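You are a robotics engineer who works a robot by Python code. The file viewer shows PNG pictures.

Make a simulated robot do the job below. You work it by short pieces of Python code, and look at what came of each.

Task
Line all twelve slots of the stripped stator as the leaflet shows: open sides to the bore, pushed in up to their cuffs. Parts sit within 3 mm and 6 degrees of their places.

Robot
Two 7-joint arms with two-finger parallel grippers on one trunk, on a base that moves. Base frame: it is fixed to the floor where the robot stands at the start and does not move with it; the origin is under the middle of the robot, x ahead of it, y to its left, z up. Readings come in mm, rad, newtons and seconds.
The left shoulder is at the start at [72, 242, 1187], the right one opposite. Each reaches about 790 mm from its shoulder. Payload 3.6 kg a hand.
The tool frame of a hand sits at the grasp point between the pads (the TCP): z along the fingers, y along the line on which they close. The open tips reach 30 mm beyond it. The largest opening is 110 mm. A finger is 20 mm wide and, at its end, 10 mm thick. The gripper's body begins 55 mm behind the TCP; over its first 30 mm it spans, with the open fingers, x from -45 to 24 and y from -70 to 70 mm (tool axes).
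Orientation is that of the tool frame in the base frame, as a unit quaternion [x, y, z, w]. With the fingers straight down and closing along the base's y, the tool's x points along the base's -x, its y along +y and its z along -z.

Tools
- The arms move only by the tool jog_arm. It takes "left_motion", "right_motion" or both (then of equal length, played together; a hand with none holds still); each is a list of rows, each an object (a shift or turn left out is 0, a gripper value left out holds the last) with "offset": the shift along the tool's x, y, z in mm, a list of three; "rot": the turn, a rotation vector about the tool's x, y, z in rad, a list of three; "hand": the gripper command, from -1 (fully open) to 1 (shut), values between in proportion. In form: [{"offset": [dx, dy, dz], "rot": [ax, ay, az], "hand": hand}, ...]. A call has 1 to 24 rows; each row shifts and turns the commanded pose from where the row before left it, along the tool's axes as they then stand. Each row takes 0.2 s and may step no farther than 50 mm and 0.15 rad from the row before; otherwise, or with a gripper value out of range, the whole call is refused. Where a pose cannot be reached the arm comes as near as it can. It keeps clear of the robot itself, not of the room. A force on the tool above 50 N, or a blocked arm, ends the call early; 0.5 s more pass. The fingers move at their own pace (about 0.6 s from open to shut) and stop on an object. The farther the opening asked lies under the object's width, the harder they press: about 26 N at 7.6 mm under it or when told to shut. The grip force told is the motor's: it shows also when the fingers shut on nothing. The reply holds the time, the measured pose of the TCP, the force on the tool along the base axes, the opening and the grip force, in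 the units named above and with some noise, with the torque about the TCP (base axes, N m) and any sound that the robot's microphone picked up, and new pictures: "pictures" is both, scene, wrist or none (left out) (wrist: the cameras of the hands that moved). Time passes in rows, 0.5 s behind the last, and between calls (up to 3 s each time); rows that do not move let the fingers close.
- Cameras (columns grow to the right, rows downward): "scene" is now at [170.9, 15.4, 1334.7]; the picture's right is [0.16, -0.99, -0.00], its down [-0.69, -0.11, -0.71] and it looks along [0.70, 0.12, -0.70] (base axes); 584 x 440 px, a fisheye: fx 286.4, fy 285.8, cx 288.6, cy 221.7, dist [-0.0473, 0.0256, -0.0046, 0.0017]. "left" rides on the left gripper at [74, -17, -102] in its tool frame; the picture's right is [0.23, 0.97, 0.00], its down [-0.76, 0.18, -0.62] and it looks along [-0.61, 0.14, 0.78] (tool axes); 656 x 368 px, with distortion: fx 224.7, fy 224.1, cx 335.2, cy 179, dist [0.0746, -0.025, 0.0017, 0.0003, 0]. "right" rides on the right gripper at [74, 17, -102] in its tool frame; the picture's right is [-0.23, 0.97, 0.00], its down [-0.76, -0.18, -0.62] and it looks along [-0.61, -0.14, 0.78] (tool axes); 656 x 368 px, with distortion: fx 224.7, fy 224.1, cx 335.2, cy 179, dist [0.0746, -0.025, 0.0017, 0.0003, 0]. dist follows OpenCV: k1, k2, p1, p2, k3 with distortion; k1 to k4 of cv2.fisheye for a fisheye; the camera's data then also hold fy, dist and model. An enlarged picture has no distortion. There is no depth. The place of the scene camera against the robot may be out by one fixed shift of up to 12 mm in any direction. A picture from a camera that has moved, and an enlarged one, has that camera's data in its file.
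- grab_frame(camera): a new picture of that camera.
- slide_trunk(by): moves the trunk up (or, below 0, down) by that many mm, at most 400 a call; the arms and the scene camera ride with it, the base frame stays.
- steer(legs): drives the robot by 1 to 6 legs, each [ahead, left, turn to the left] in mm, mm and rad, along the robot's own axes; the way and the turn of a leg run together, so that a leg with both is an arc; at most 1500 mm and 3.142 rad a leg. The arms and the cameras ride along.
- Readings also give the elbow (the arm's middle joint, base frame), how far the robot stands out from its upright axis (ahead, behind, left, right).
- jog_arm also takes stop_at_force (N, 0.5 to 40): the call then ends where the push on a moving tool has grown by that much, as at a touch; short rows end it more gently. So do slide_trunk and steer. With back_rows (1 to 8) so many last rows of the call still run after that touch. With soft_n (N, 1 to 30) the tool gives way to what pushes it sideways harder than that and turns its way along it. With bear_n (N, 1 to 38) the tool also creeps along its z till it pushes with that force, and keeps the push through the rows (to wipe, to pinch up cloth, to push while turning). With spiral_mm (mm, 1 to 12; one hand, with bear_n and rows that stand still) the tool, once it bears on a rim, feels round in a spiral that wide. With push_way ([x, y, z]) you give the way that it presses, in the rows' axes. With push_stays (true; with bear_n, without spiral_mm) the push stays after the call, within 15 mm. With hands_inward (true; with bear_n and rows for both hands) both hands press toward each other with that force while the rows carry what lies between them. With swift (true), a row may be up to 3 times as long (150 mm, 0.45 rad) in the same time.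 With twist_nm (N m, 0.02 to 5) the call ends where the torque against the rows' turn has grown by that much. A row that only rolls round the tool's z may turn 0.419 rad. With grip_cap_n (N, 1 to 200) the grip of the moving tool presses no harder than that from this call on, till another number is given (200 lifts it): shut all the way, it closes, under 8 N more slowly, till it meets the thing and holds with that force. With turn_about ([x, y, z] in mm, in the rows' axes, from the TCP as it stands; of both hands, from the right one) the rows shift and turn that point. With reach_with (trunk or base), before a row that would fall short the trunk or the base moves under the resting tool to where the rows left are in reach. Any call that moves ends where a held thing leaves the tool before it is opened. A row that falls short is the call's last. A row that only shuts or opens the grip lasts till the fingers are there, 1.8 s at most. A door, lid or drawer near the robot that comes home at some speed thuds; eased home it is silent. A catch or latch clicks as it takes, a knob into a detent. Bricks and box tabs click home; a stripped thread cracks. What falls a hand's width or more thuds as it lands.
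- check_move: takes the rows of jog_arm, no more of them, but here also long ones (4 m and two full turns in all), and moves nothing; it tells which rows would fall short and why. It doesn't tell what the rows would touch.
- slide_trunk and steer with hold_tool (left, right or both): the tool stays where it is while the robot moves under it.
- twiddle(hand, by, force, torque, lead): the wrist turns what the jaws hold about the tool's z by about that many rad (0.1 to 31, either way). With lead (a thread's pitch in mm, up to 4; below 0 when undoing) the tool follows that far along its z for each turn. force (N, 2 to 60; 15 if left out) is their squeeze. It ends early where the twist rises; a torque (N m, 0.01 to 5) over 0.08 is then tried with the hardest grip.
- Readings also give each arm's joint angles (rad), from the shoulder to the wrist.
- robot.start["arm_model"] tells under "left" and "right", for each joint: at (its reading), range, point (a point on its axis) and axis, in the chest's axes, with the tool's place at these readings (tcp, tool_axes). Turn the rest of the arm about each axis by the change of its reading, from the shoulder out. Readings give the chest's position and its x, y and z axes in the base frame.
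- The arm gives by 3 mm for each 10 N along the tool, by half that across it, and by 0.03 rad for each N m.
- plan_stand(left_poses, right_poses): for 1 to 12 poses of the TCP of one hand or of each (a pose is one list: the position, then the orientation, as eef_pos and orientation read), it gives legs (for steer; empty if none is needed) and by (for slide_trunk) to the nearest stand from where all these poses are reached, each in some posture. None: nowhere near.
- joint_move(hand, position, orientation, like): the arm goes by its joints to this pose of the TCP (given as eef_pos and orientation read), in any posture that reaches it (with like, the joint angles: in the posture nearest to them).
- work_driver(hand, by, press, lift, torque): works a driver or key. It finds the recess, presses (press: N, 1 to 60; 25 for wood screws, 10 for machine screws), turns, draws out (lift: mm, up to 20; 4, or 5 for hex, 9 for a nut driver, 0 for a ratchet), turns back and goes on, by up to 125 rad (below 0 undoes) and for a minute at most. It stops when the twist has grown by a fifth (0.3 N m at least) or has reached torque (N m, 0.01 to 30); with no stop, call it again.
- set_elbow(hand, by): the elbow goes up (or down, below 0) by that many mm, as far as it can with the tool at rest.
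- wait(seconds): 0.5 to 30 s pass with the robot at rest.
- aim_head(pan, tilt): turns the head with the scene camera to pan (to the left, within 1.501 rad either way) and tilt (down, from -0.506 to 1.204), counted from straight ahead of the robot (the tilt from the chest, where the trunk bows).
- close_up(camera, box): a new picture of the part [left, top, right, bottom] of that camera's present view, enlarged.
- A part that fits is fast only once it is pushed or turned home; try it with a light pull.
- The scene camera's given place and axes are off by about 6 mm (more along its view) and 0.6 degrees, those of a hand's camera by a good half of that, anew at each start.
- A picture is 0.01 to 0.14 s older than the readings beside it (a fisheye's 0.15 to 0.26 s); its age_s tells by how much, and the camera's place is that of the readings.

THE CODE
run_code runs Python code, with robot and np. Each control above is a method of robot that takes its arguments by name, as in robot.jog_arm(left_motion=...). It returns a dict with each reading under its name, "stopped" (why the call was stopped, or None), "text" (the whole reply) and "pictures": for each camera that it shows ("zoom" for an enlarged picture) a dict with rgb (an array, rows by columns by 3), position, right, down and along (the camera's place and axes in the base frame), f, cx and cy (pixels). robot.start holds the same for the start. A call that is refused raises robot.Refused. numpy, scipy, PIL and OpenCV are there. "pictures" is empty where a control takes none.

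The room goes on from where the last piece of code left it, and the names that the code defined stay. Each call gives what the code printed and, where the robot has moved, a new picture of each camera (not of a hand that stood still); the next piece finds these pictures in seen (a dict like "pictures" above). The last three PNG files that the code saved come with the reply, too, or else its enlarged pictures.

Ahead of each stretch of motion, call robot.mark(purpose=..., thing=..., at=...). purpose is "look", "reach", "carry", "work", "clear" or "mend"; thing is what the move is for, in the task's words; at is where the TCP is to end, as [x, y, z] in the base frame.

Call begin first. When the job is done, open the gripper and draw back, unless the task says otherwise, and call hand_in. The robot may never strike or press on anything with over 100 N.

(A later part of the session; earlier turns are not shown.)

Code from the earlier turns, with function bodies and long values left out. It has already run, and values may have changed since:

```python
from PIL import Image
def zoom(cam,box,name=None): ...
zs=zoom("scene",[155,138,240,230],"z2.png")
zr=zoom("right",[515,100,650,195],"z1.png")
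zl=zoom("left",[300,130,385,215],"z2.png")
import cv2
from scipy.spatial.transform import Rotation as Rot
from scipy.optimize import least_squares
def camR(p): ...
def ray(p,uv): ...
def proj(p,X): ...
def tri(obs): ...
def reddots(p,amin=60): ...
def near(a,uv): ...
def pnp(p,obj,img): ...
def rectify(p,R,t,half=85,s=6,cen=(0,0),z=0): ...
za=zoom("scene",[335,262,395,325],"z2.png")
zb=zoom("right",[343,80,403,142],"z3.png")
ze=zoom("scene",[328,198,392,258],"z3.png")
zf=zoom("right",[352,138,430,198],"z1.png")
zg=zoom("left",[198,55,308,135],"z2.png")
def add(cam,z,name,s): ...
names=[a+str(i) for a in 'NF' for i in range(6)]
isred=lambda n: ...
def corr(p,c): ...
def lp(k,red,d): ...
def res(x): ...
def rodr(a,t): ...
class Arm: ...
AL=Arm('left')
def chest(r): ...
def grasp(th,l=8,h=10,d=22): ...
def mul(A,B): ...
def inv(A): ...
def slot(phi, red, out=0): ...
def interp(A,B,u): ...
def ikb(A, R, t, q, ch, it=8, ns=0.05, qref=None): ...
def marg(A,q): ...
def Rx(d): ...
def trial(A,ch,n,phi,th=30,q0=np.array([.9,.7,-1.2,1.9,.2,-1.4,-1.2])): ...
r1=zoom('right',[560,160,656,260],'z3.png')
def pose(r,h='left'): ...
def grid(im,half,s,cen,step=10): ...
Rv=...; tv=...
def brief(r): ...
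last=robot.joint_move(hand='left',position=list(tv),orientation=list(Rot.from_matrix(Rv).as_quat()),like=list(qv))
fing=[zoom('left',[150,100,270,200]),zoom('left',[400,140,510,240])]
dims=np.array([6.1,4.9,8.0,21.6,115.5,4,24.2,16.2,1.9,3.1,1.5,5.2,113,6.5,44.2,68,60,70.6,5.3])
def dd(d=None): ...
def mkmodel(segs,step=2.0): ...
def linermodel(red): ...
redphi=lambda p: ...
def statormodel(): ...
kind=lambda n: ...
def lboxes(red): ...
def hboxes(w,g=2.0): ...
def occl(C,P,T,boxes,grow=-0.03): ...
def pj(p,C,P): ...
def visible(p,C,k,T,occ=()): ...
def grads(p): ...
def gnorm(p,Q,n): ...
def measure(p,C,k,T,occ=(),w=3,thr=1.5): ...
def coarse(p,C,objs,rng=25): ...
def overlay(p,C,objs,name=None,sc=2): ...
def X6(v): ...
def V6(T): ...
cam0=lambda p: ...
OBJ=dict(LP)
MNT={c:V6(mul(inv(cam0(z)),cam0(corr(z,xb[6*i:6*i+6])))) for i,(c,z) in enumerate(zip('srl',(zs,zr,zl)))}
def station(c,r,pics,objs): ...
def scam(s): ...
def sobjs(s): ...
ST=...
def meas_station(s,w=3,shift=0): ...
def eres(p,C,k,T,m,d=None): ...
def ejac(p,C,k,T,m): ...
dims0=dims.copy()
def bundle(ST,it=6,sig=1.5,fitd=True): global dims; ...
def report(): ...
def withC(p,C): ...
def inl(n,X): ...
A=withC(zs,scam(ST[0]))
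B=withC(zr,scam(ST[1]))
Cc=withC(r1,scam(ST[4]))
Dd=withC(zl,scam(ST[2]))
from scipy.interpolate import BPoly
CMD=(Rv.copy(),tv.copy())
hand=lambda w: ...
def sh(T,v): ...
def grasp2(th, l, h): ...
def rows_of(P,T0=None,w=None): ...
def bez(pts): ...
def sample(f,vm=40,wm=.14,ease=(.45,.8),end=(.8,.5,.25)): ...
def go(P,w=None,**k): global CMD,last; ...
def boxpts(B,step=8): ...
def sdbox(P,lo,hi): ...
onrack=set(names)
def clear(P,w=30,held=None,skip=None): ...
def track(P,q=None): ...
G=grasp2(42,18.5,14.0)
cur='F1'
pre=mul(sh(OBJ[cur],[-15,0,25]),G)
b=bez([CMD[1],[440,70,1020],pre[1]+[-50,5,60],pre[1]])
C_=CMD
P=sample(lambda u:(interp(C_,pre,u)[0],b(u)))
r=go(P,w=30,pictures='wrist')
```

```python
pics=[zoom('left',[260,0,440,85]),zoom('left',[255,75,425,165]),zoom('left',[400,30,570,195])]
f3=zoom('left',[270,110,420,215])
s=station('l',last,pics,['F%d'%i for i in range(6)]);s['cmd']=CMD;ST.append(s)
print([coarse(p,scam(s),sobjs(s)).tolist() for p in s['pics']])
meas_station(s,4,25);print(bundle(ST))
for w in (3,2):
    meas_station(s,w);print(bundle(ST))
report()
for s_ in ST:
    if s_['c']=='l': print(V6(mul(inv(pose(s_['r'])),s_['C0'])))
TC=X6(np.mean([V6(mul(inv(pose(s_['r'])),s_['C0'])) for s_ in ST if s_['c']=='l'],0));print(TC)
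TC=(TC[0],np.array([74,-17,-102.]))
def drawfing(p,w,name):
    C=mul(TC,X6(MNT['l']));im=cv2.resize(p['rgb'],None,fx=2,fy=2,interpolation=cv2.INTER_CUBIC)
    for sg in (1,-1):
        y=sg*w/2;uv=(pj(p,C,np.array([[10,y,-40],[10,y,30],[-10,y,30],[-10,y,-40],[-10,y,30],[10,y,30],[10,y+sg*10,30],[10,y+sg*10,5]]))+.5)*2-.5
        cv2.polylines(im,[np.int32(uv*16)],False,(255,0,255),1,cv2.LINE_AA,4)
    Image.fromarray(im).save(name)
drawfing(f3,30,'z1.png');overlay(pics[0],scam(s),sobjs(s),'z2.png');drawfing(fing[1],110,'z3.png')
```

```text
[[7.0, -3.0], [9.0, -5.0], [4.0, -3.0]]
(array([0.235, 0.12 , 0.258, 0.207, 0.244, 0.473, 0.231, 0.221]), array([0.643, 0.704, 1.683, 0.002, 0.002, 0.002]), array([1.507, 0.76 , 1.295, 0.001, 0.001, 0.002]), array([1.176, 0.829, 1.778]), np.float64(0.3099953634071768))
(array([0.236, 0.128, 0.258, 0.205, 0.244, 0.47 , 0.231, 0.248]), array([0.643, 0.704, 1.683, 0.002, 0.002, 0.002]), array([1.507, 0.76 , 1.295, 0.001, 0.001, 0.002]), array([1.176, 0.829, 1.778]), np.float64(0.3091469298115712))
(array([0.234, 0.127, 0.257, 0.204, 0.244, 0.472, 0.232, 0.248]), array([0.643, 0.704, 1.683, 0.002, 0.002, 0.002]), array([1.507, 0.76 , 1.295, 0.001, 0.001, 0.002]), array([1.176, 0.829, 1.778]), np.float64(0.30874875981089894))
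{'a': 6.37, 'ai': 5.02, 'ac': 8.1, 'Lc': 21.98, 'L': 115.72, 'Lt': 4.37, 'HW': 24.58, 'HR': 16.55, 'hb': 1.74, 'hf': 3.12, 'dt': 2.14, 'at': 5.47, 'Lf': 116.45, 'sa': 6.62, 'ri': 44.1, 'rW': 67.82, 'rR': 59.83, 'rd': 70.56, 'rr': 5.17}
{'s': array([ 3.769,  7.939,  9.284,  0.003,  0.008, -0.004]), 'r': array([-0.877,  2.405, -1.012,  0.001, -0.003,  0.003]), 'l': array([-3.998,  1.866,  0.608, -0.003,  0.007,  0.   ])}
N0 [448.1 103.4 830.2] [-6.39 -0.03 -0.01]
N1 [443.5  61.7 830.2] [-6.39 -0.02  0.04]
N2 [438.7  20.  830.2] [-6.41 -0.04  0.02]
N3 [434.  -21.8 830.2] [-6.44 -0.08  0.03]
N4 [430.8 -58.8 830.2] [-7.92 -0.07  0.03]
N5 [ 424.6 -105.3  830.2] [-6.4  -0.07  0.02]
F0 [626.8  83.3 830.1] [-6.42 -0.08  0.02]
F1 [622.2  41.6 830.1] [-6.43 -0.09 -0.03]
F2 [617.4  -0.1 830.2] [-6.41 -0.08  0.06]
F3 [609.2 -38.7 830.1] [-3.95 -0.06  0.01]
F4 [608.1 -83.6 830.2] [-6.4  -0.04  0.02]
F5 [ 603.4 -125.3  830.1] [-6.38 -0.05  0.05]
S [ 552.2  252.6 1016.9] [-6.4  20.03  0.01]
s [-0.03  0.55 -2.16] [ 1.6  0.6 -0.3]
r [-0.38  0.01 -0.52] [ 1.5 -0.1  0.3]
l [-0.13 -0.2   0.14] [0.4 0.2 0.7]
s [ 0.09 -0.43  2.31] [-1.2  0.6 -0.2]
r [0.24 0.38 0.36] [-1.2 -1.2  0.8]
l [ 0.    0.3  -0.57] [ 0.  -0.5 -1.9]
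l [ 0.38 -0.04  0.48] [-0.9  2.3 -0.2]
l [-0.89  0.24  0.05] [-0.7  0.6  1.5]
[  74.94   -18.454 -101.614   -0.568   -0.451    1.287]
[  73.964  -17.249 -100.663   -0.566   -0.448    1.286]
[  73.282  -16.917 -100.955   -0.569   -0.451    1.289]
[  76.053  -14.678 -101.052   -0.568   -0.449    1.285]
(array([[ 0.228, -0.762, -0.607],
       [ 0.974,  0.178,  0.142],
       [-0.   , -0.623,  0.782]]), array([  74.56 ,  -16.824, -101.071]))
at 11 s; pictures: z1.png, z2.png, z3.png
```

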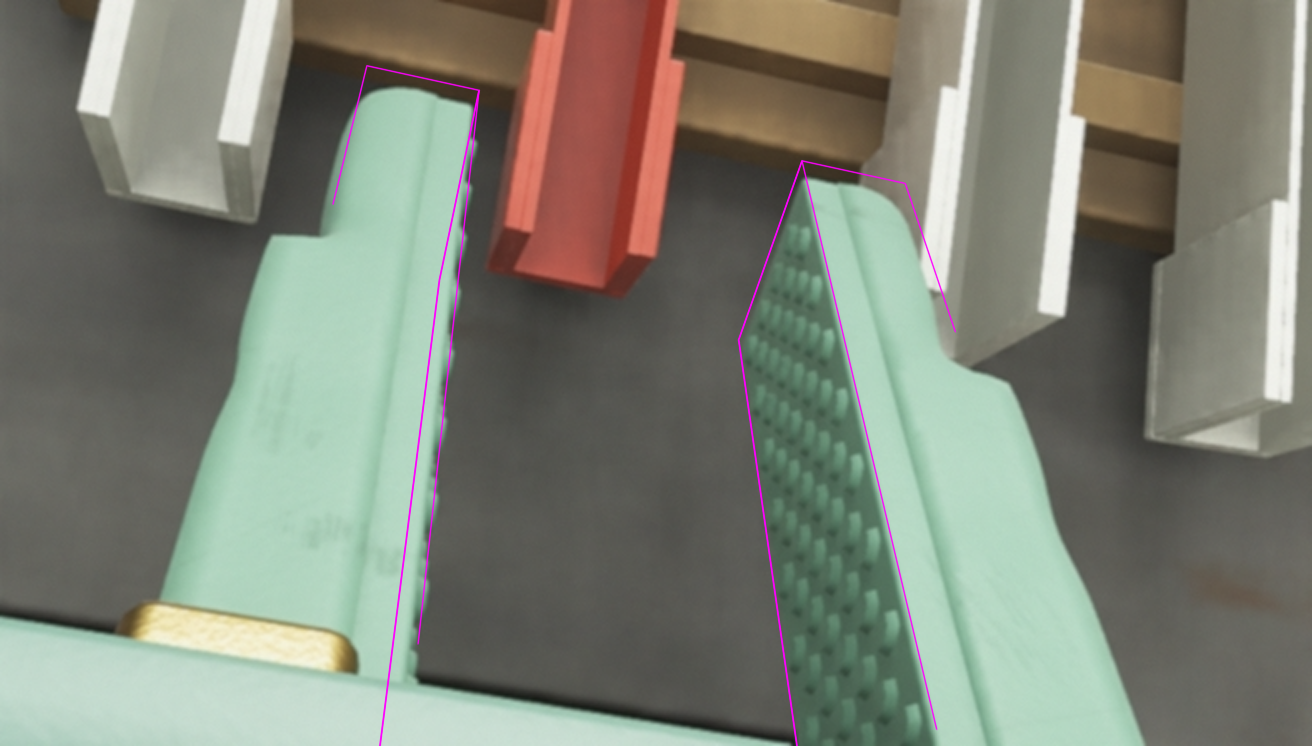

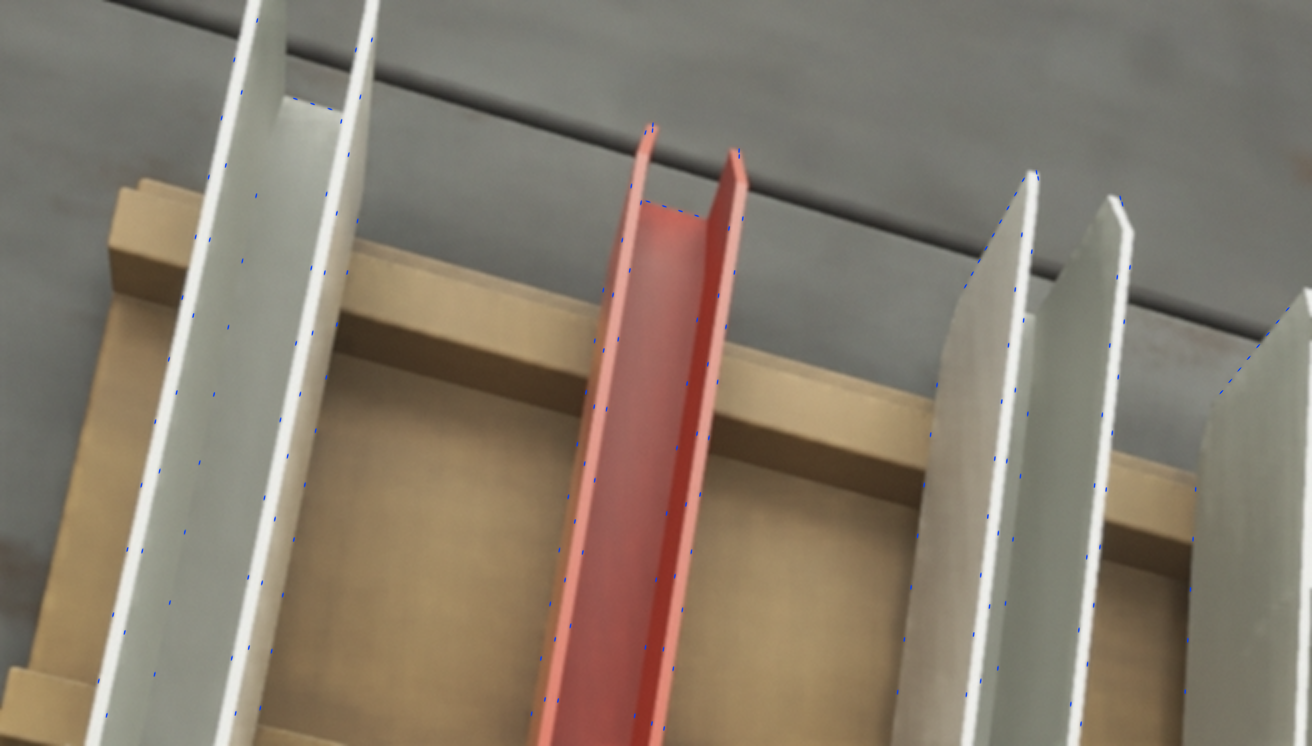

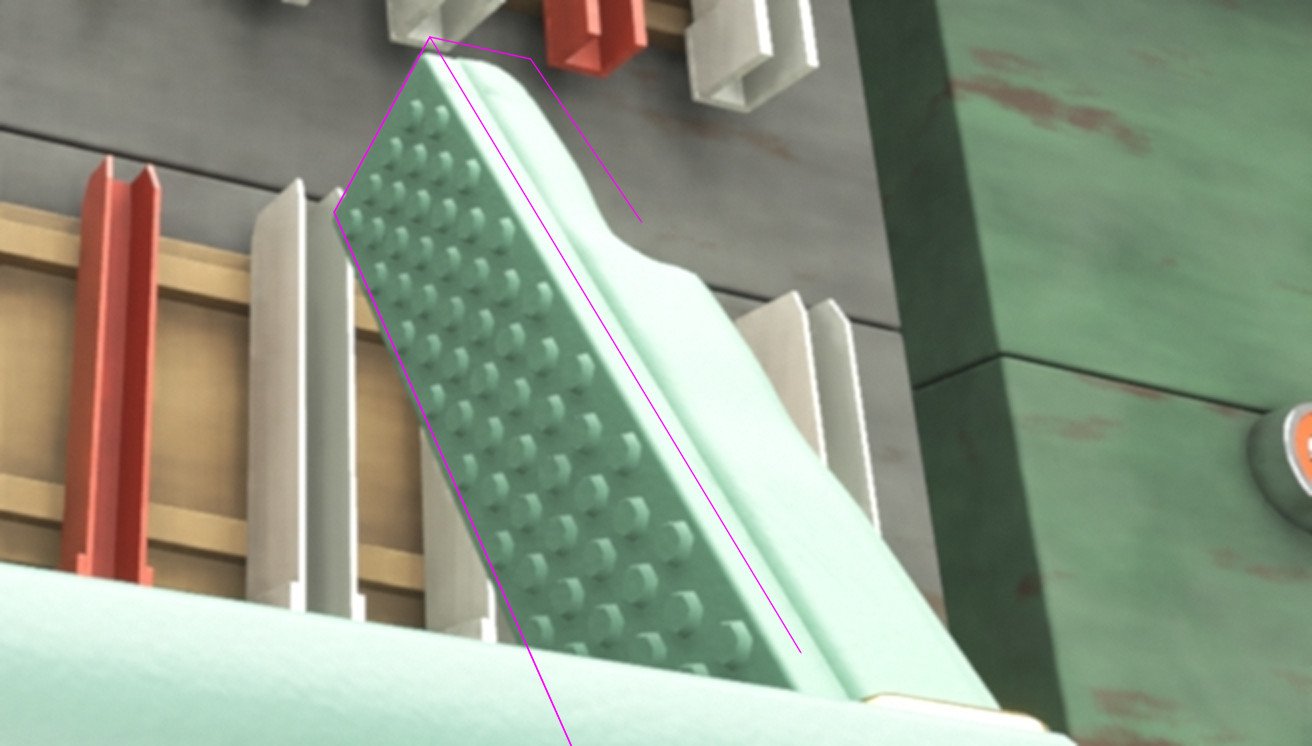

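```python
def fingpts(w,sg,bx,zt,yo,lower):
    y=sg*(w/2+yo);P=[];Tn=[]
    for z in np.linspace(-30,26,20): P.append([bx,y,z]);Tn.append([0,0,1])
    for d in (1,1.5,2,2.5): P.append([bx,y+sg*d,zt]);Tn.append([0,1,0])
    if lower:
        for z in np.linspace(-15,27,14): P.append([-bx,y,z]);Tn.append([0,0,1])
        for x in np.linspace(-7,7,10): P.append([x,y,zt]);Tn.append([1,0,0])
    return np.array(P,float),np.array(Tn,float)
FO=[(f3,30,1,1),(f3,30,-1,0),(fing[1],109.9,1,1),(fing[0],109.9,-1,1)]
def edge_at(p,uv,t,w):
    n=np.c_[-t[:,1],t[:,0]];s=np.arange(-w,w+.01,.25);Q=uv[:,None]+s[None,:,None]*n[:,None]
    g=np.linalg.norm(sum(gnorm(p,Q+j*t[:,None],n) for j in (-1.5,0,1.5)),axis=2);return uv+s[g.argmax(1)][:,None]*n,n
xf=np.r_[MNT['l'],9.3,30,0];m0=MNT['l'].copy()
for w_ in (9,4,2.5):
    C=mul(TC,X6(xf[:6]));ms=[]
    for p,w,sg,lo in FO:
        P,Tn=fingpts(w,sg,*xf[6:],lo);uv=pj(p,C,P);t=pj(p,C,P+Tn)-uv;t/=np.linalg.norm(t,axis=1)[:,None];ms.append(edge_at(p,uv,t,w_))
    def rf(x):
        C=mul(TC,X6(x[:6]));return np.concatenate([((pj(p,C,fingpts(w,sg,*x[6:],lo)[0])-m[0])*m[1]).sum(1) for (p,w,sg,lo),m in zip(FO,ms)]+[(x[:6]-m0)/[.7,.7,1.7,.002,.002,.002],(x[6:]-[10,30,0])/[1,.5,.5]])
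    sol=least_squares(rf,xf,loss='soft_l1',x_scale='jac');xf=sol.x;print(xf[:3],xf[3:6]*1000,xf[6:],np.median(np.abs(sol.fun)))
print(m0[:3],m0[3:]*1000,mul(TC,X6(xf[:6]))[1],mul(TC,X6(m0))[1])
HE=mul(TC,X6(xf[:6]))
Tt=mul(scam(s),inv(HE));print('true tool vs cmd',V6(mul(inv(CMD),Tt)), Tt[1]-CMD[1])
```

```text
[-4.135  1.422 -2.173] [-2.739  8.136 -1.431] [ 9.627 29.993  0.644] 0.32272272154530807
[-4.11   1.405 -2.113] [-2.636  8.014 -1.203] [ 9.671 29.974  0.596] 0.16687169555846415
[-4.013  1.393 -2.16 ] [-2.641  7.444 -0.81 ] [ 9.702 29.972  0.607] 0.15745868417784706
[-3.998  1.866  0.608] [-2.956  7.026  0.354] [  73.335  -20.966 -104.556] [  71.299  -20.474 -102.686]
true tool vs cmd [-0.908  2.056  2.338 -0.001 -0.004  0.001] [ 0.897 -2.169 -2.237]
at 11 s; pictures: none, as the robot has not moved
```

```python
def rebase(s):
    # express left stations through the finger-calibrated mount, averaging the noisy readings
    Ts=[pose(s['r']),mul(cam0(s['pics'][0]),inv(TC))]+([s['cmd']]*2 if 'cmd' in s else [])
    T=(Rot.from_matrix([t[0] for t in Ts]).mean().as_matrix(),np.mean([t[1] for t in Ts],0));s['C0']=mul(T,HE);s['sig']=[.7,.7,.7,.002,.002,.002]
for s_ in ST:
    if s_['c']=='l': C=scam(s_);rebase(s_);s_['n']=V6(mul(inv(s_['C0']),C))
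MNT['l']=np.zeros(6)
import inspect
def bundle(ST,it=5,sig=1.5,fitd=True):
    global dims
    on=list(OBJ);oi={n:18+6*len(ST)+6*i for i,n in enumerate(on)};di=18+6*len(ST)+6*len(on);N=di+len(dims)
    for _ in range(it):
        H=np.zeros((N,N));b=np.zeros(N);rr=[]
        def acc(ix,J,r): ix=np.array(ix);H[np.ix_(ix,ix)]+=J.T@J;b[ix]+=J.T@r
        for j,s in enumerate(ST):
            C=scam(s);ci=6*'srl'.index(s['c']);ra=[]
            for p,n,m in s['m']:
                r,Jc,Jo,Jd=ejac(p,C,kind(n),OBJ[n],m);sc=max(.5,1.5*np.median(np.abs(r)));w=1/np.sqrt(1+(r/sc)**2)/sig;ra+=list(r)
                acc(np.r_[ci:ci+6,18+6*j:24+6*j,oi[n]:oi[n]+6,di:N],np.c_[Jc,Jc,Jo,Jd]*w[:,None],r*w)
            rr.append(np.median(np.abs(ra)))
            W=np.diag(1/np.array(s.get('sig',[1.3,1.3,1.3,.003,.003,.003])));acc(np.r_[18+6*j:24+6*j],W,W@s['n'])
        for i,c in enumerate('srl'):
            W=np.diag(1/np.repeat({'s':[8,.008],'r':[2.5,.005],'l':[.4,.0015]}[c],3));acc(np.r_[6*i:6*i+6],W,W@MNT[c])
        for n in names:
            T=OBJ[n];acc([oi[n]+3,oi[n]+4],np.eye(2)/.003,np.array([T[0][2,1],-T[0][2,0]])/.003)
            if n!='N2': acc([oi[n]+2,oi['N2']+2],np.array([[1,-1]])/.15,np.array([T[1][2]-OBJ['N2'][1][2]])/.15)
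        W=np.diag(1/(0.5+.05*dims0));acc(np.r_[di:N],W,W@(dims-dims0))
        if not fitd: H[di:,di:]+=1e9*np.eye(len(dims))
        dx=-np.linalg.solve(H+1e-6*np.eye(N),b)
        for i,c in enumerate('srl'): MNT[c]=MNT[c]+dx[6*i:6*i+6]
        for j,s in enumerate(ST): s['n']=s['n']+dx[18+6*j:24+6*j]
        for n in on: OBJ[n]=mul(OBJ[n],X6(dx[oi[n]:oi[n]+6]))
        dims=dims+dx[di:]
    return np.array(rr)
print(bundle(ST));report()
def tool_seen(s): return mul(scam(s),inv(mul(HE,X6(MNT['l']))))
Tt=tool_seen(s);print('true tool vs cmd',V6(mul(inv(CMD),Tt)), Tt[1]-CMD[1])
tg=mul(mul(OBJ[cur],G),mul(inv(Tt),CMD));print(tg[1],clear([tg],30,skip=cur))
```

```text
[0.232 0.107 0.259 0.205 0.245 0.407 0.231 0.239]
{'a': 6.37, 'ai': 5.01, 'ac': 8.09, 'Lc': 21.97, 'L': 115.68, 'Lt': 4.37, 'HW': 24.56, 'HR': 16.54, 'hb': 1.75, 'hf': 3.12, 'dt': 2.15, 'at': 5.46, 'Lf': 116.41, 'sa': 6.62, 'ri': 44.08, 'rW': 67.79, 'rR': 59.81, 'rd': 70.53, 'rr': 5.17}
{'s': array([ 3.002,  6.762,  7.015,  0.003,  0.007, -0.005]), 'r': array([-0.408,  2.854, -2.971,  0.   , -0.002,  0.002]), 'l': array([ 0.062,  0.198,  0.099, -0.001,  0.   , -0.   ])}
N0 [446.9 104.5 832.9] [-6.29 -0.03 -0.  ]
N1 [442.3  62.8 832.9] [-6.29 -0.02  0.05]
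N2 [437.7  21.1 832.9] [-6.32 -0.04  0.03]
N3 [433.1 -20.6 832.9] [-6.34 -0.08  0.04]
N4 [429.9 -57.6 833. ] [-7.83 -0.07  0.04]
N5 [ 423.8 -104.1  833. ] [-6.31 -0.07  0.03]
F0 [625.6  84.7 832.9] [-6.32 -0.1   0.02]
F1 [621.   43.  832.9] [-6.34 -0.1  -0.03]
F2 [616.4   1.3 832.9] [-6.32 -0.09  0.06]
F3 [608.2 -37.3 832.9] [-3.86 -0.07  0.01]
F4 [607.2 -82.1 832.9] [-6.3  -0.05  0.02]
F5 [ 602.5 -123.8  832.9] [-6.29 -0.07  0.06]
S [ 550.7  253.8 1019.5] [-6.3  20.02  0.01]
s [-0.04  0.67 -2.22] [ 1.7  0.5 -0.4]
r [-0.3   0.12 -1.04] [ 1.4 -0.   0.1]
l [ 0.09 -0.01 -0.06] [0.3 0.2 0.7]
s [ 0.12 -0.5   2.4 ] [-1.3  0.6 -0.2]
r [0.19 0.65 0.24] [-1.3 -0.8  0.6]
l [ 0.08  0.24 -0.06] [ 0.1  0.8 -1.7]
l [-0.13  0.33  0.75] [-0.8  0.2  0.8]
l [ 0.15  0.04 -0.33] [-0.9 -0.4  0. ]
true tool vs cmd [ 0.416  0.624 -0.252  0.001 -0.003  0.   ] [ 0.02  -0.63   0.478]
[610.546  44.804 859.048] {'stator': 71.3, 'cradle': 56.0, 'table': 12.1, 'leaf': 267.7, 'liners': 4.1}
at 11 s; pictures: none, as the robot has not moved
```

```python
def line(B,us,A=None):
    A=CMD if A is None else A;return [interp(A,B,u) for u in us]
P=line(tg,[.35,.7,.92,1,1]);r=go(P,w=[30]*4+[0],pictures='wrist')
```

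```text
t 12.8 stop None pos [611.1, 44.3, 860.0] F [0.0, -0.1, 0.2] T [-0.01, -0.03, -0.01] w 15.4 26.6 q [1.333, 0.436, -1.211, 1.37, 0.84, -1.208, -1.911] chest [-28.5, -90.5, 1110.5]
   err [ 1.1  0.4 -0.2] [-0.2 -2.7  1.2] []
at 13 s; pictures: scene, left
```

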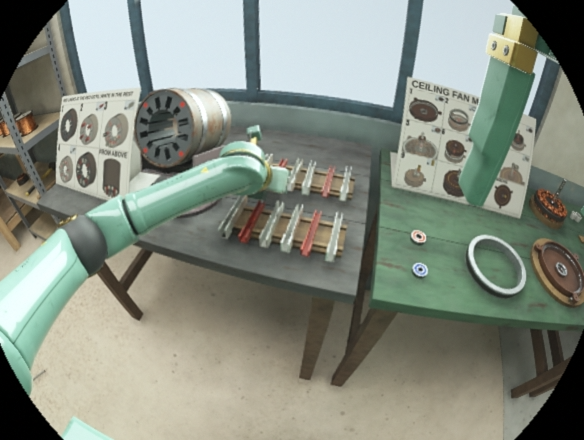

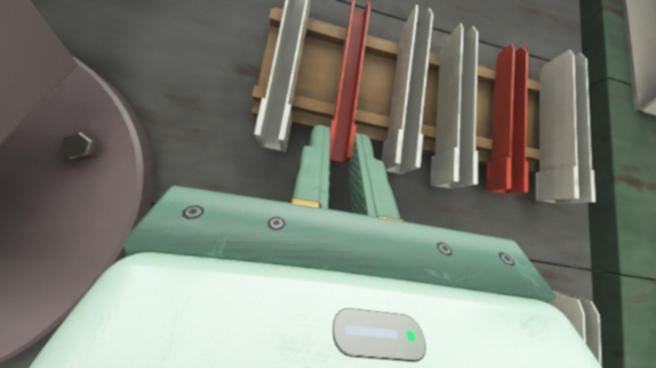

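```python
HE2=mul(HE,X6(MNT['l']));I4=(np.eye(3),np.zeros(3))
def fitobj(views,k,T,prior,ws=(4,3,2),shift=14,T0=None):
    # views: (picture, camera pose, occluders) in the frame that T lives in
    T0=T if T0 is None else T0;W=np.diag(1/np.array(prior,float))
    for j,w in enumerate(ws):
        ms=[]
        for p,C,occ in views:
            q=p;grads(p)
            if j==0 and shift: d=coarse(p,C,[(k,T,occ)],shift);q=dict(p);q['cx']+=d[0];q['cy']+=d[1]
            m=measure(q,C,k,T,occ,w)
            if m is not None and len(m[0])>3: ms.append((p,C,m))
        for _ in range(5):
            H=W@W;b=W@W@V6(mul(inv(T0),T));ra=[]
            for p,C,m in ms:
                r,_,Jo,_=ejac(p,C,k,T,m);sc=max(.5,1.5*np.median(np.abs(r)));ww=1/np.sqrt(1+(r/sc)**2);J=Jo*ww[:,None];H=H+J.T@J;b=b+J.T@(r*ww);ra+=list(r)
            T=mul(T,X6(-np.linalg.solve(H,b)))
    return T,len(ra),round(float(np.median(np.abs(ra))),2),np.sqrt(np.diag(np.linalg.inv(H)))
def f6(v): return f"{v[:3].round(2)} {np.degrees(v[3:]).round(2)}deg"
def inhand(pics,k,L0,name=None,prior=(2,1,2,.01,.05,.01)):
    occ=[(I4,hboxes(16.4,.5),0)]
    L,n,e,sd=fitobj([(p,HE2,occ) for p in pics],k,L0,prior);print('in hand vs plan',f6(V6(mul(G,L))),n,e,'sd',f6(sd))
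    if name: Image.fromarray(np.vstack([overlay(p,HE2,[(k,L,occ)],sc=1.5) for p in pics])).save(name)
    return L
pics=[zoom('left',[280,0,430,85]),zoom('left',[270,82,420,167])]
LH=inhand(pics,'R',inv(G),'z1.png')
def slotT(phi,out=0,S=None):
    S=OBJ['S'] if S is None else S;d=dd();red=redphi(phi)
    r0=(d['ri']+d['rR' if red else 'rW'])/2+(d['hb']+d['HR' if red else 'HW'])/2
    return sh((S[0]@Rx(phi),S[1]),[-d['Lc']-out,0,-r0])
sm=lambda u:np.clip(u,0,1)**2*(3-2*np.clip(u,0,1))
OUT=94.3+5
def carry(phi,LH,ctrl,u0=.08,u1=.95):
    A=CMD;La=mul(A,LH);B=mul(slotT(phi,OUT),inv(LH));ax=OBJ['S'][0][:,0]
    b=bez([A[1],A[1]+[0,0,70]]+ctrl+[B[1]-45*ax,B[1]])
    return lambda u:(interp(La,OBJ['S'],sm((u-.15)/.8))[0]@Rx(phi*sm((u-u0)/(u1-u0)))@LH[0].T,b(u))
onrack.discard(cur);phi=-45
P=sample(carry(phi,LH,[[430,40,980],[370,130,1060]]),vm=42)
print(len(P),clear(P[2:-2],16,inv(LH)),track(P));print(np.array([p[1] for p in P]).round())
print(robot.check_move(left_motion=rows_of(P+[mul(slotT(phi,0),inv(LH))]))['text'])
```

```text
in hand vs plan [ 0.03 -0.39 -0.33] [-0.17 -0.01  0.59]deg 93 0.25 sd [0.17 0.08 0.41] [0.17 0.14 0.05]deg
13 {'stator': 20.7, 'cradle': 23.4, 'table': 77.3, 'leaf': 77.2, 'liners': 45.6} (array([ 1.27,  1.37, -0.76,  1.92,  2.21, -1.33, -1.93]), np.float64(0.31), np.float64(0.0))
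[[ 607.   45.  876.]
 [ 588.   46.  900.]
 [ 558.   50.  925.]
 [ 527.   57.  947.]
 [ 496.   68.  967.]
 [ 467.   84.  986.]
 [ 440.  105. 1005.]
 [ 417.  131. 1022.]
 [ 400.  162. 1036.]
 [ 392.  199. 1046.]
 [ 396.  229. 1048.]
 [ 408.  243. 1045.]
 [ 417.  245. 1042.]]
every row is in reach
at 13 s; pictures: scene, z1.png
```

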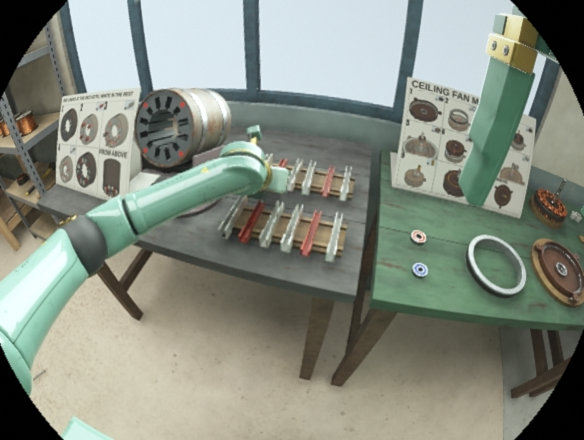

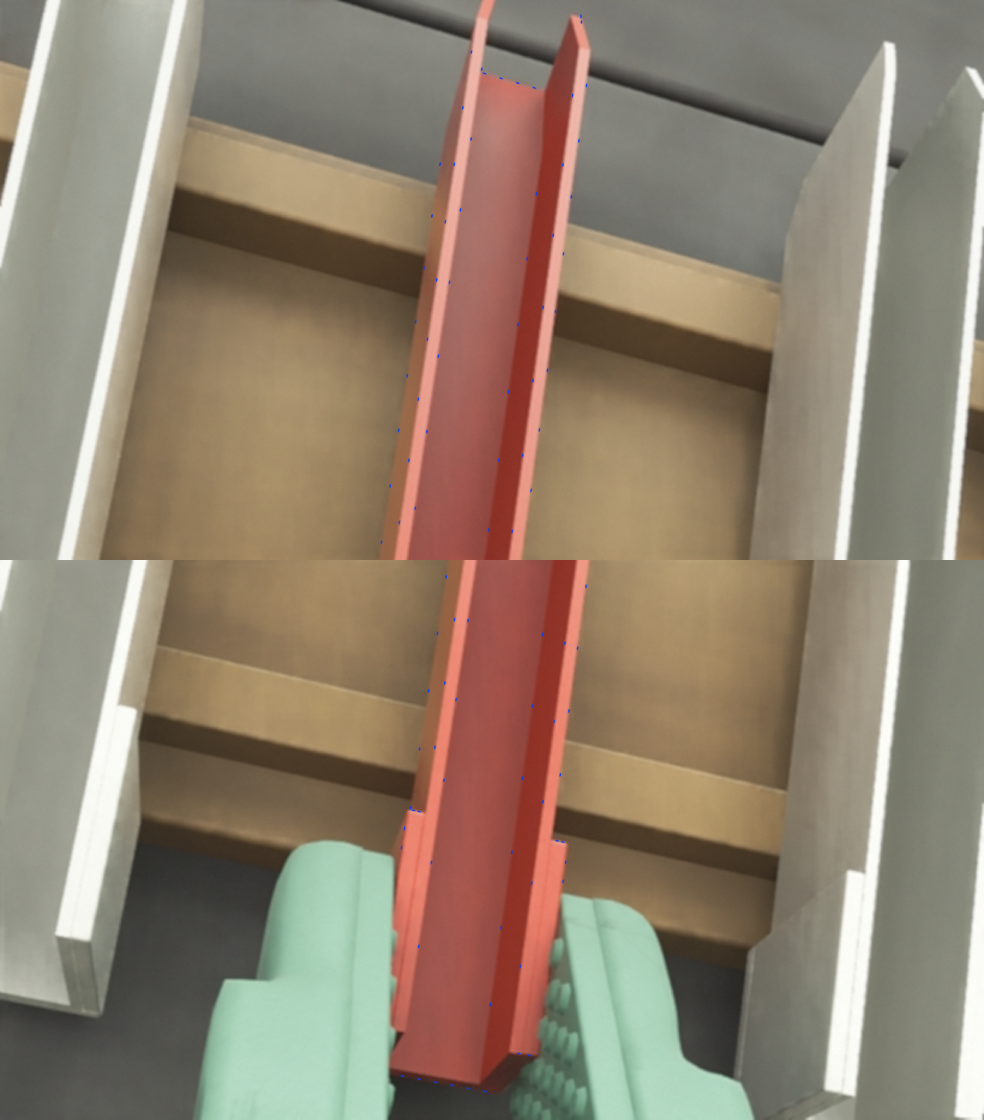

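```python
robot.mark(purpose="carry",thing="red liner",at=P[-1][1].tolist())
r=go(P,pictures='both')
```

```text
t 15.8 stop None pos [418.3, 244.1, 1041.4] F [0.3, -0.2, 0.0] T [0.03, 0.01, 0.0] w 15.3 26.0 q [1.272, 1.372, -0.752, 1.92, 2.211, -1.326, -1.929] chest [-28.5, -90.3, 1110.5]
   err [1.1 0.4 1.2] [-0.9  1.9 -2.6] []
at 16 s; pictures: scene, left
```

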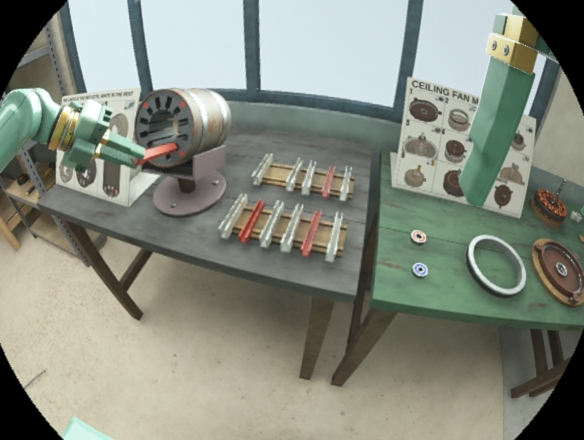

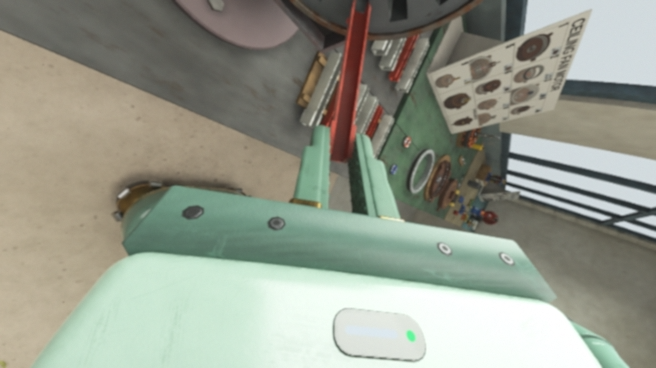

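```python
CS=scam(ST[3]);done={}
def zbox(c,hw,hh,W,H):
    x=int(np.clip(c[0]-hw,0,W-2*hw));y=int(np.clip(c[1]-hh,0,H-2*hh));return [x,y,x+2*hw,y+2*hh]
def Ad(T):
    R,t=T;K=np.array([[0,-t[2],t[1]],[t[2],0,-t[0]],[-t[1],t[0],0]]);return np.block([[R,K@R],[np.zeros((3,3)),R]])
def align(phi,hp,sp,L0,out=None,shift=12,show=True):
    k='R' if redphi(phi) else 'W';S=OBJ['S'];T=CMD;L=L0;C=CS;pri=(CMD,L0,CS)
    W=np.diag(1/np.r_[[1]*3,[.004]*3,[1,.5,1,.005,.03,.008],[1.5]*3,[.003]*3])
    oc=[(slotT(p_),lboxes(redphi(p_)),1.2) for p_ in done]
    arm=[((-50,-70,-130),(30,70,-50)),((-55,-55,-260),(55,55,-115)),((30,-37,-135),(97,3,-90))]
    def items():
        Lw=mul(T,L);Ch=mul(T,HE2);h=[(T,hboxes(16.4,.6),0)];h2=[(T,hboxes(16.4,1.5)+arm,0)];lo=[(Lw,lboxes(k=='R'),1.0)];face=[(S,[((0,-85,-85),(130,85,85))],0)]
        return [(p,'hS',Ch,'S',S,h+lo+oc) for p in hp]+[(p,'hL',Ch,k,Lw,h+oc+face) for p in hp]+[(p,'sS',C,'S',S,h2+lo+oc) for p in sp]+[(p,'sL',C,k,Lw,h2+oc+face) for p in sp]
    for j,w in enumerate((3.5,3,2,2)):
        ms=[]
        for p,ty,Cc,kk,To,occ in items():
            q=p;grads(p)
            if j==0: d=coarse(p,Cc,[(kk,To,occ)],shift if ty!='hL' else 5);q=dict(p);q['cx']+=d[0];q['cy']+=d[1]
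            m=measure(q,Cc,kk,To,occ,w);ms.append(m if m is not None and len(m[0])>5 else None)
        for _ in range(5):
            H=W@W;b=W@W@np.concatenate([V6(mul(inv(a),c)) for a,c in zip(pri,(T,L,C))]);info=[]
            for (p,ty,Cc,kk,To,occ),m in zip(items(),ms):
                if m is None: continue
                r,Jc,Jo,_=ejac(p,Cc,kk,To,m);J=np.zeros((len(r),18))
                if ty=='hS': J[:,:6]=Jc@Ad(inv(HE2))
                if ty=='hL': J[:,6:12]=Jo
                if ty=='sS': J[:,12:]=Jc
                if ty=='sL': J[:,12:]=Jc;J[:,6:12]=Jo;J[:,:6]=Jo@Ad(inv(L))
                ww=1/np.sqrt(1+(r/max(.5,1.5*np.median(np.abs(r))))**2);J*=ww[:,None];H=H+J.T@J;b=b+J.T@(r*ww);info.append((ty,len(r),round(float(np.median(np.abs(r))),2)))
            dx=-np.linalg.solve(H,b);T,L,C=[mul(a,X6(dx[6*i:6*i+6])) for i,a in enumerate((T,L,C))]
    tip=(np.eye(3),np.array([116.3,0,9 if k=='R' else 13]));Jt=np.c_[Ad(inv(mul(L,tip))),Ad(inv(tip)),np.zeros((6,6))]
    e=V6(mul(inv(mul(slotT(phi,OUT if out is None else out),tip)),mul(mul(T,L),tip)))
    print(info);print('tip error',f6(e),'sd',f6(np.sqrt(np.diag(Jt@np.linalg.inv(H)@Jt.T))));print('tool vs cmd',f6(V6(mul(inv(CMD),T))),'world',(T[1]-CMD[1]).round(2),'| in hand',f6(V6(mul(G,L))))
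    if show:
        it=items()
        for nm,p in (('z1.png',hp[0]),('z2.png',sp[0] if sp else None)):
            if p is not None: o=[i for i in it if i[0] is p];overlay(p,o[0][2],[i[3:] for i in o],nm,1.5)
    return T,L,C
hp=[zoom('left',[285,0,445,90]),zoom('left',[270,82,420,167])];sp=[zoom('scene',[128,110,192,174])]
Tt,LH,_=align(phi,hp,sp,LH)
```

```text
[('hS', 17, 0.23), ('hL', 47, 0.25), ('hL', 44, 0.27), ('sS', 253, 0.25), ('sL', 69, 0.24)]
tip error [ 0.32 -0.99  0.12] [ 0.05  0.23 -0.38]deg sd [0.21 0.09 0.11] [0.2  0.09 0.13]deg
tool vs cmd [ 0.66  0.23 -0.37] [-0.04  0.24 -0.01]deg world [0.42 0.31 0.59] | in hand [ 0.05 -0.36 -0.52] [-0.09  0.46  0.24]deg
at 16 s; pictures: z1.png, z2.png
```

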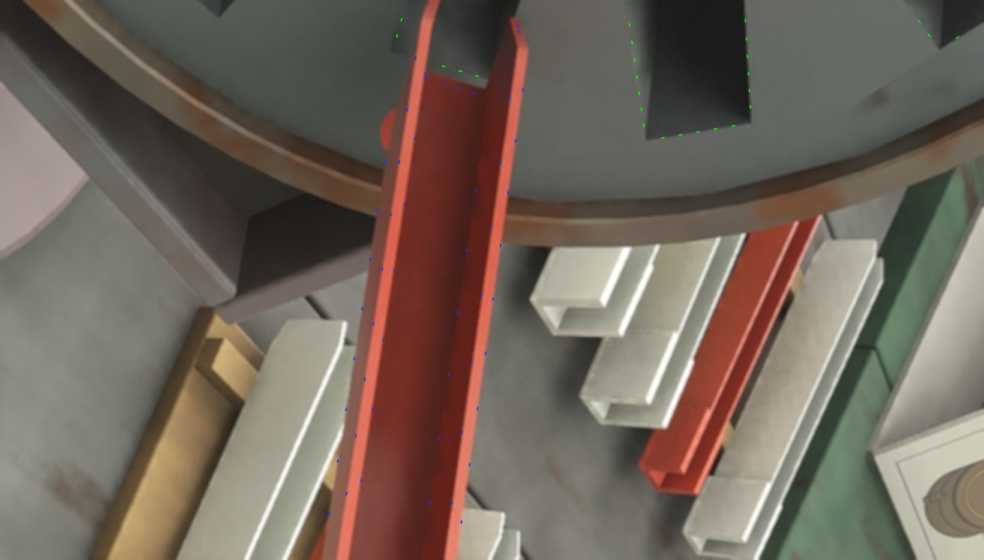

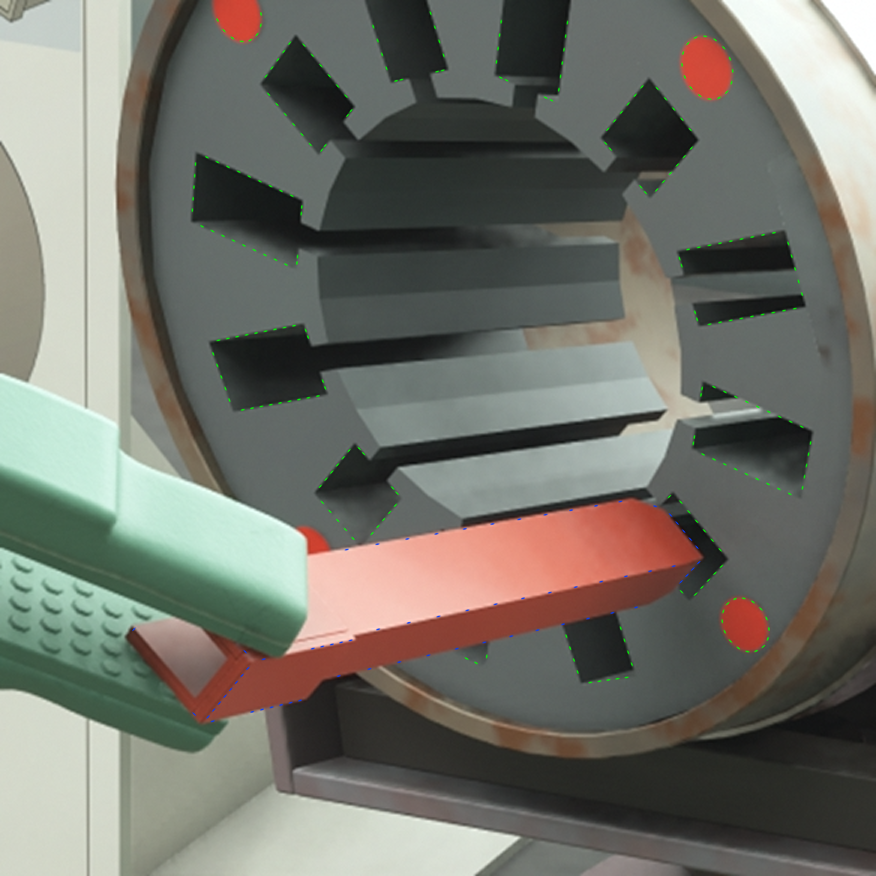

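```python
def inspath(phi,Tt,L,outs):
    K=mul(inv(L),mul(inv(Tt),CMD));return [mul(slotT(phi,o),K) for o in outs]
def Fs(phi,r=None):
    r=last if r is None else r;R=slotT(phi)[0];return (np.array(r['left_force'])@R).round(1),(np.array(r['left_wrist_torque'])@R).round(2)
P=inspath(phi,Tt,LH,[97.5,95,92,88,80,65,50,35,20,10,5,2,0,-1,-1,-1])
robot.mark(purpose="work",thing="red liner into its slot",at=P[-1][1].tolist())
r=go(P,stop_at_force=9,pictures='both');print(Fs(phi));print(r['text'][:400])
```

```text
t 21.1 stop None pos [507.8, 234.2, 1006.7] F [-3.0, 2.1, 2.4] T [-0.02, 0.07, -0.07] w 15.3 26.1 q [1.33, 1.054, -0.799, 1.578, 2.07, -1.407, -1.995] chest [-29.2, -90.2, 1110.6]
   err [-1.7 -0.7 -0.9] [-4.7  1.  -0.5] []
(array([-3.8,  0.4,  2.1]), array([-0.  ,  0.1 , -0.01]))
clock: 21.1
left_eef_pos: [507.8, 234.2, 1006.7]
left_orientation: [0.906, 0.163, 0.209, 0.331]
left_force: [-3.0, 2.1, 2.4]
left_mean force: [-3.42, 1.36, 1.52]
left_wrist_torque: [-0.02, 0.07, -0.07]
left_width: 15.3
left_gripper_force: 26.1
left_joint angles: [1.33, 1.054, -0.799, 1.578, 2.07, -1.407, -1.995]
left_elbow: [154.3, 412.4, 1047.9]
right_eef_pos: [212.9, -219.0, 1195.6]
right_orient
at 21 s; pictures: scene, left
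```

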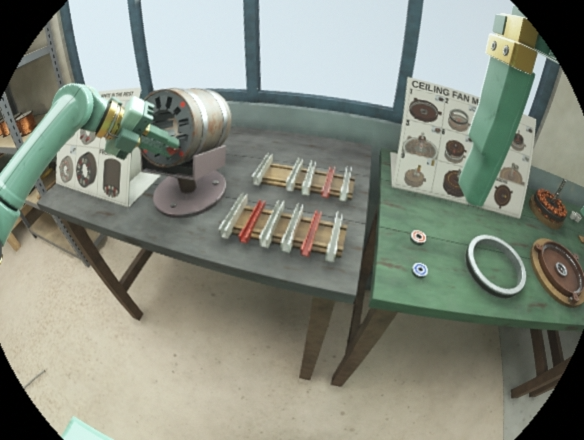

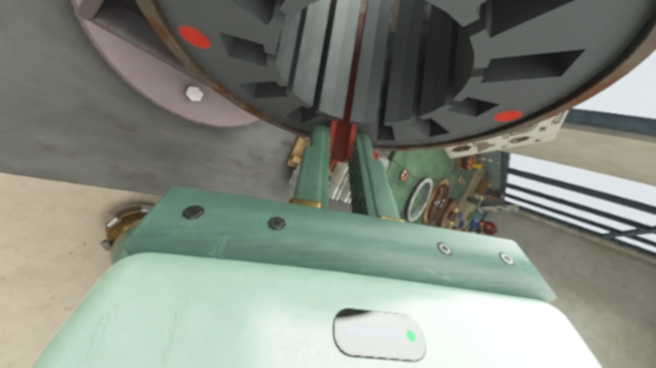

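```python
hp=[zoom('left',[280,95,410,168]),zoom('left',[170,10,350,115]),zoom('left',[400,35,590,145])];sp=[zoom('scene',[145,118,197,170])]
Th,Lh,_=align(phi,hp,sp,LH,out=0)
```

```text
[('hS', 53, 0.25), ('hS', 73, 0.26), ('hS', 91, 0.26), ('hL', 20, 0.25), ('sS', 98, 0.27), ('sL', 23, 0.04)]
tip error [ 0.02  0.48 -0.37] [-0.05 -0.09  0.2 ]deg sd [0.06 0.56 0.61] [0.23 0.31 0.31]deg
tool vs cmd [-0.47  0.16 -0.38] [-0.04  0.05 -0.1 ]deg world [-0.56 -0.12  0.25] | in hand [-0.07 -0.34 -0.21] [-0.07  0.19  0.38]deg
at 21 s; pictures: z1.png, z2.png
```

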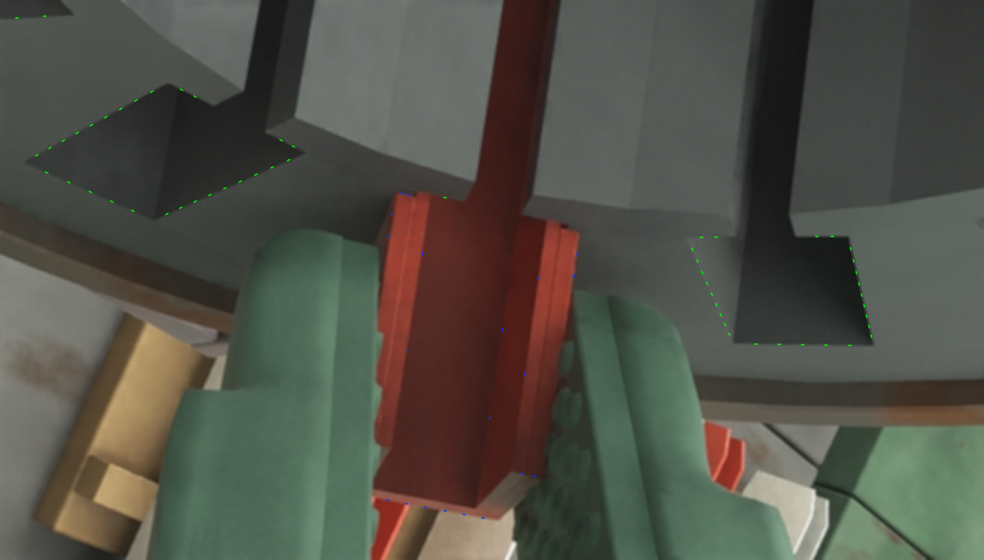

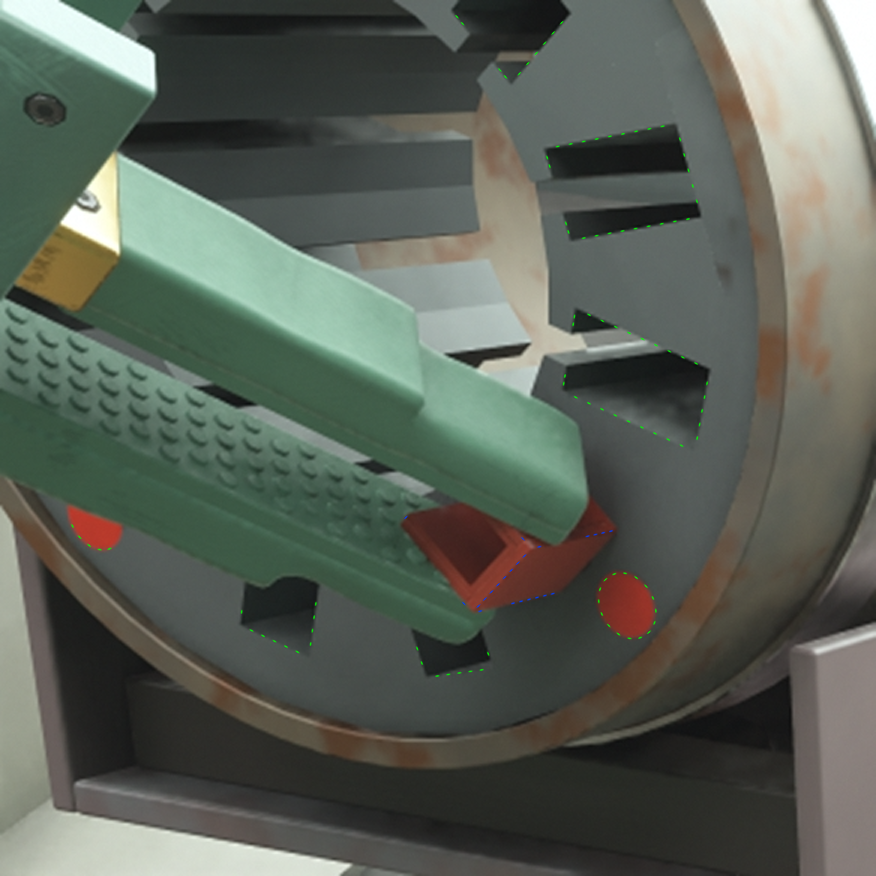

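```python
done[phi]=cur;BIAS=np.array([0,-.5,.5])
def retreat(phi,d=(3,12,26,36,40)):
    ax=OBJ['S'][0][:,0];return [(CMD[0],CMD[1]-x*ax) for x in d]
def back(phi,L,n,Gn,A,ctrl,dz=0):
    ax=OBJ['S'][0][:,0];B=mul(OBJ[n],Gn);B=(B[0],B[1]-BIAS+[0,0,dz]);Ga=((OBJ['S'][0]@Rx(phi)).T@A[0],np.zeros(3))
    b=bez([A[1],A[1]-25*ax]+ctrl+[B[1]+OBJ[n][0]@[-45,0,75],B[1]+OBJ[n][0]@[-22,0,40],B[1]])
    return lambda u:(interp(OBJ['S'],OBJ[n],sm(u/.9))[0]@Rx(phi*(1-sm(u/.88)))@interp(Ga,Gn,sm(u/.9))[0],b(u))
P0=retreat(phi);nxt='F4'
P=sample(back(phi,LH,nxt,G,P0[-1],[[440,80,1020]]),end=(.7,.45,.25,.1));print(len(P),clear(P,30,skip=nxt),track(P0+P));print(np.array([p[1] for p in P]).round())
print(robot.check_move(left_motion=rows_of(P0+P))['text'])
```

```text
14 {'stator': 40.3, 'cradle': 37.3, 'table': 12.0, 'leaf': 35.8, 'liners': 4.2} (array([ 1.4 ,  0.14, -1.33,  1.2 ,  0.8 , -1.31, -1.7 ]), np.float64(0.54), np.float64(0.0))
[[ 463.  225. 1023.]
 [ 461.  194. 1020.]
 [ 464.  157. 1012.]
 [ 472.  120. 1003.]
 [ 483.   84.  992.]
 [ 495.   50.  979.]
 [ 510.   17.  964.]
 [ 527.  -13.  947.]
 [ 545.  -41.  928.]
 [ 566.  -65.  905.]
 [ 581.  -76.  885.]
 [ 590.  -79.  871.]
 [ 595.  -80.  862.]
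 [ 597.  -80.  859.]]
every row is in reach
at 21 s; pictures: scene
```

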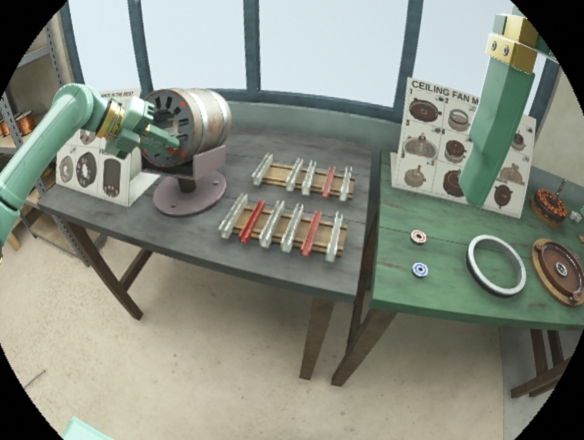

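```python
robot.mark(purpose="clear",thing="red liner",at=P0[-1][1].tolist())
r=go([CMD]+P0,w=30)
chk=zoom('scene',[145,118,197,170]);overlay(chk,CS,[('R',slotT(phi),[(OBJ['S'],[((0,-85,-85),(130,85,85))],0)])],'z1.png',1.5)
cur=nxt
robot.mark(purpose="reach",thing="red liner",at=P[-1][1].tolist())
r=go(P,w=30,pictures='wrist')
def pregrip(n,name='z2.png'):
    L0=mul(inv(CMD),(OBJ[n][0],OBJ[n][1]-BIAS));pl=seen_left_model
    uv=proj(pl,np.array([[110,0,10],[15,0,10]])@L0[0].T+L0[1])
    pics=[zoom('left',zbox(uv[0]+[0,20],80,45,656,368)),zoom('left',zbox(uv[1]-[0,12],75,42,656,368))]
    occ=[(I4,hboxes(last['left_width']+1,.6),0)]
    L,m,e,sd=fitobj([(p,HE2,occ) for p in pics],kind(n),L0,(2,2,2,.006,.006 if last['left_width']>20 else .03,.015));print('liner vs plan',f6(V6(mul(G,L))),m,e,'sd',f6(sd))
    if name: Image.fromarray(np.vstack([overlay(p,HE2,[(kind(n),L,occ)],sc=1.25) for p in pics])).save(name)
    return L
seen_left_model=withC(robot.start['pictures']['left'],HE2)
L=pregrip(cur)
```

```text
t 23.7 stop None pos [473.1, 237.5, 1021.0] F [0.4, -0.7, 0.1] T [-0.01, 0.0, 0.03] w 30.3 0.1 q [1.293, 1.175, -0.77, 1.731, 2.108, -1.382, -1.941] chest [-28.7, -90.3, 1110.5]
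   err [0.4 0.8 0.4] [-5.2  3.9 -2. ] []
t 27.0 stop None pos [597.1, -82.1, 859.2] F [-0.3, -1.1, -0.9] T [0.02, 0.01, 0.0] w 30.3 0.1 q [1.405, 0.133, -1.333, 1.203, 0.803, -1.314, -1.698] chest [-28.6, -90.5, 1110.5]
   err [0.5 1.6 0.3] [-0.5 -3.5 -3.1] []
liner vs plan [-0.53  0.57  0.02] [-0.06 -0.37 -0.24]deg 141 0.26 sd [0.12 0.05 0.3 ] [0.14 0.11 0.03]deg
at 27 s; pictures: scene, left, z1.png, z2.png
```

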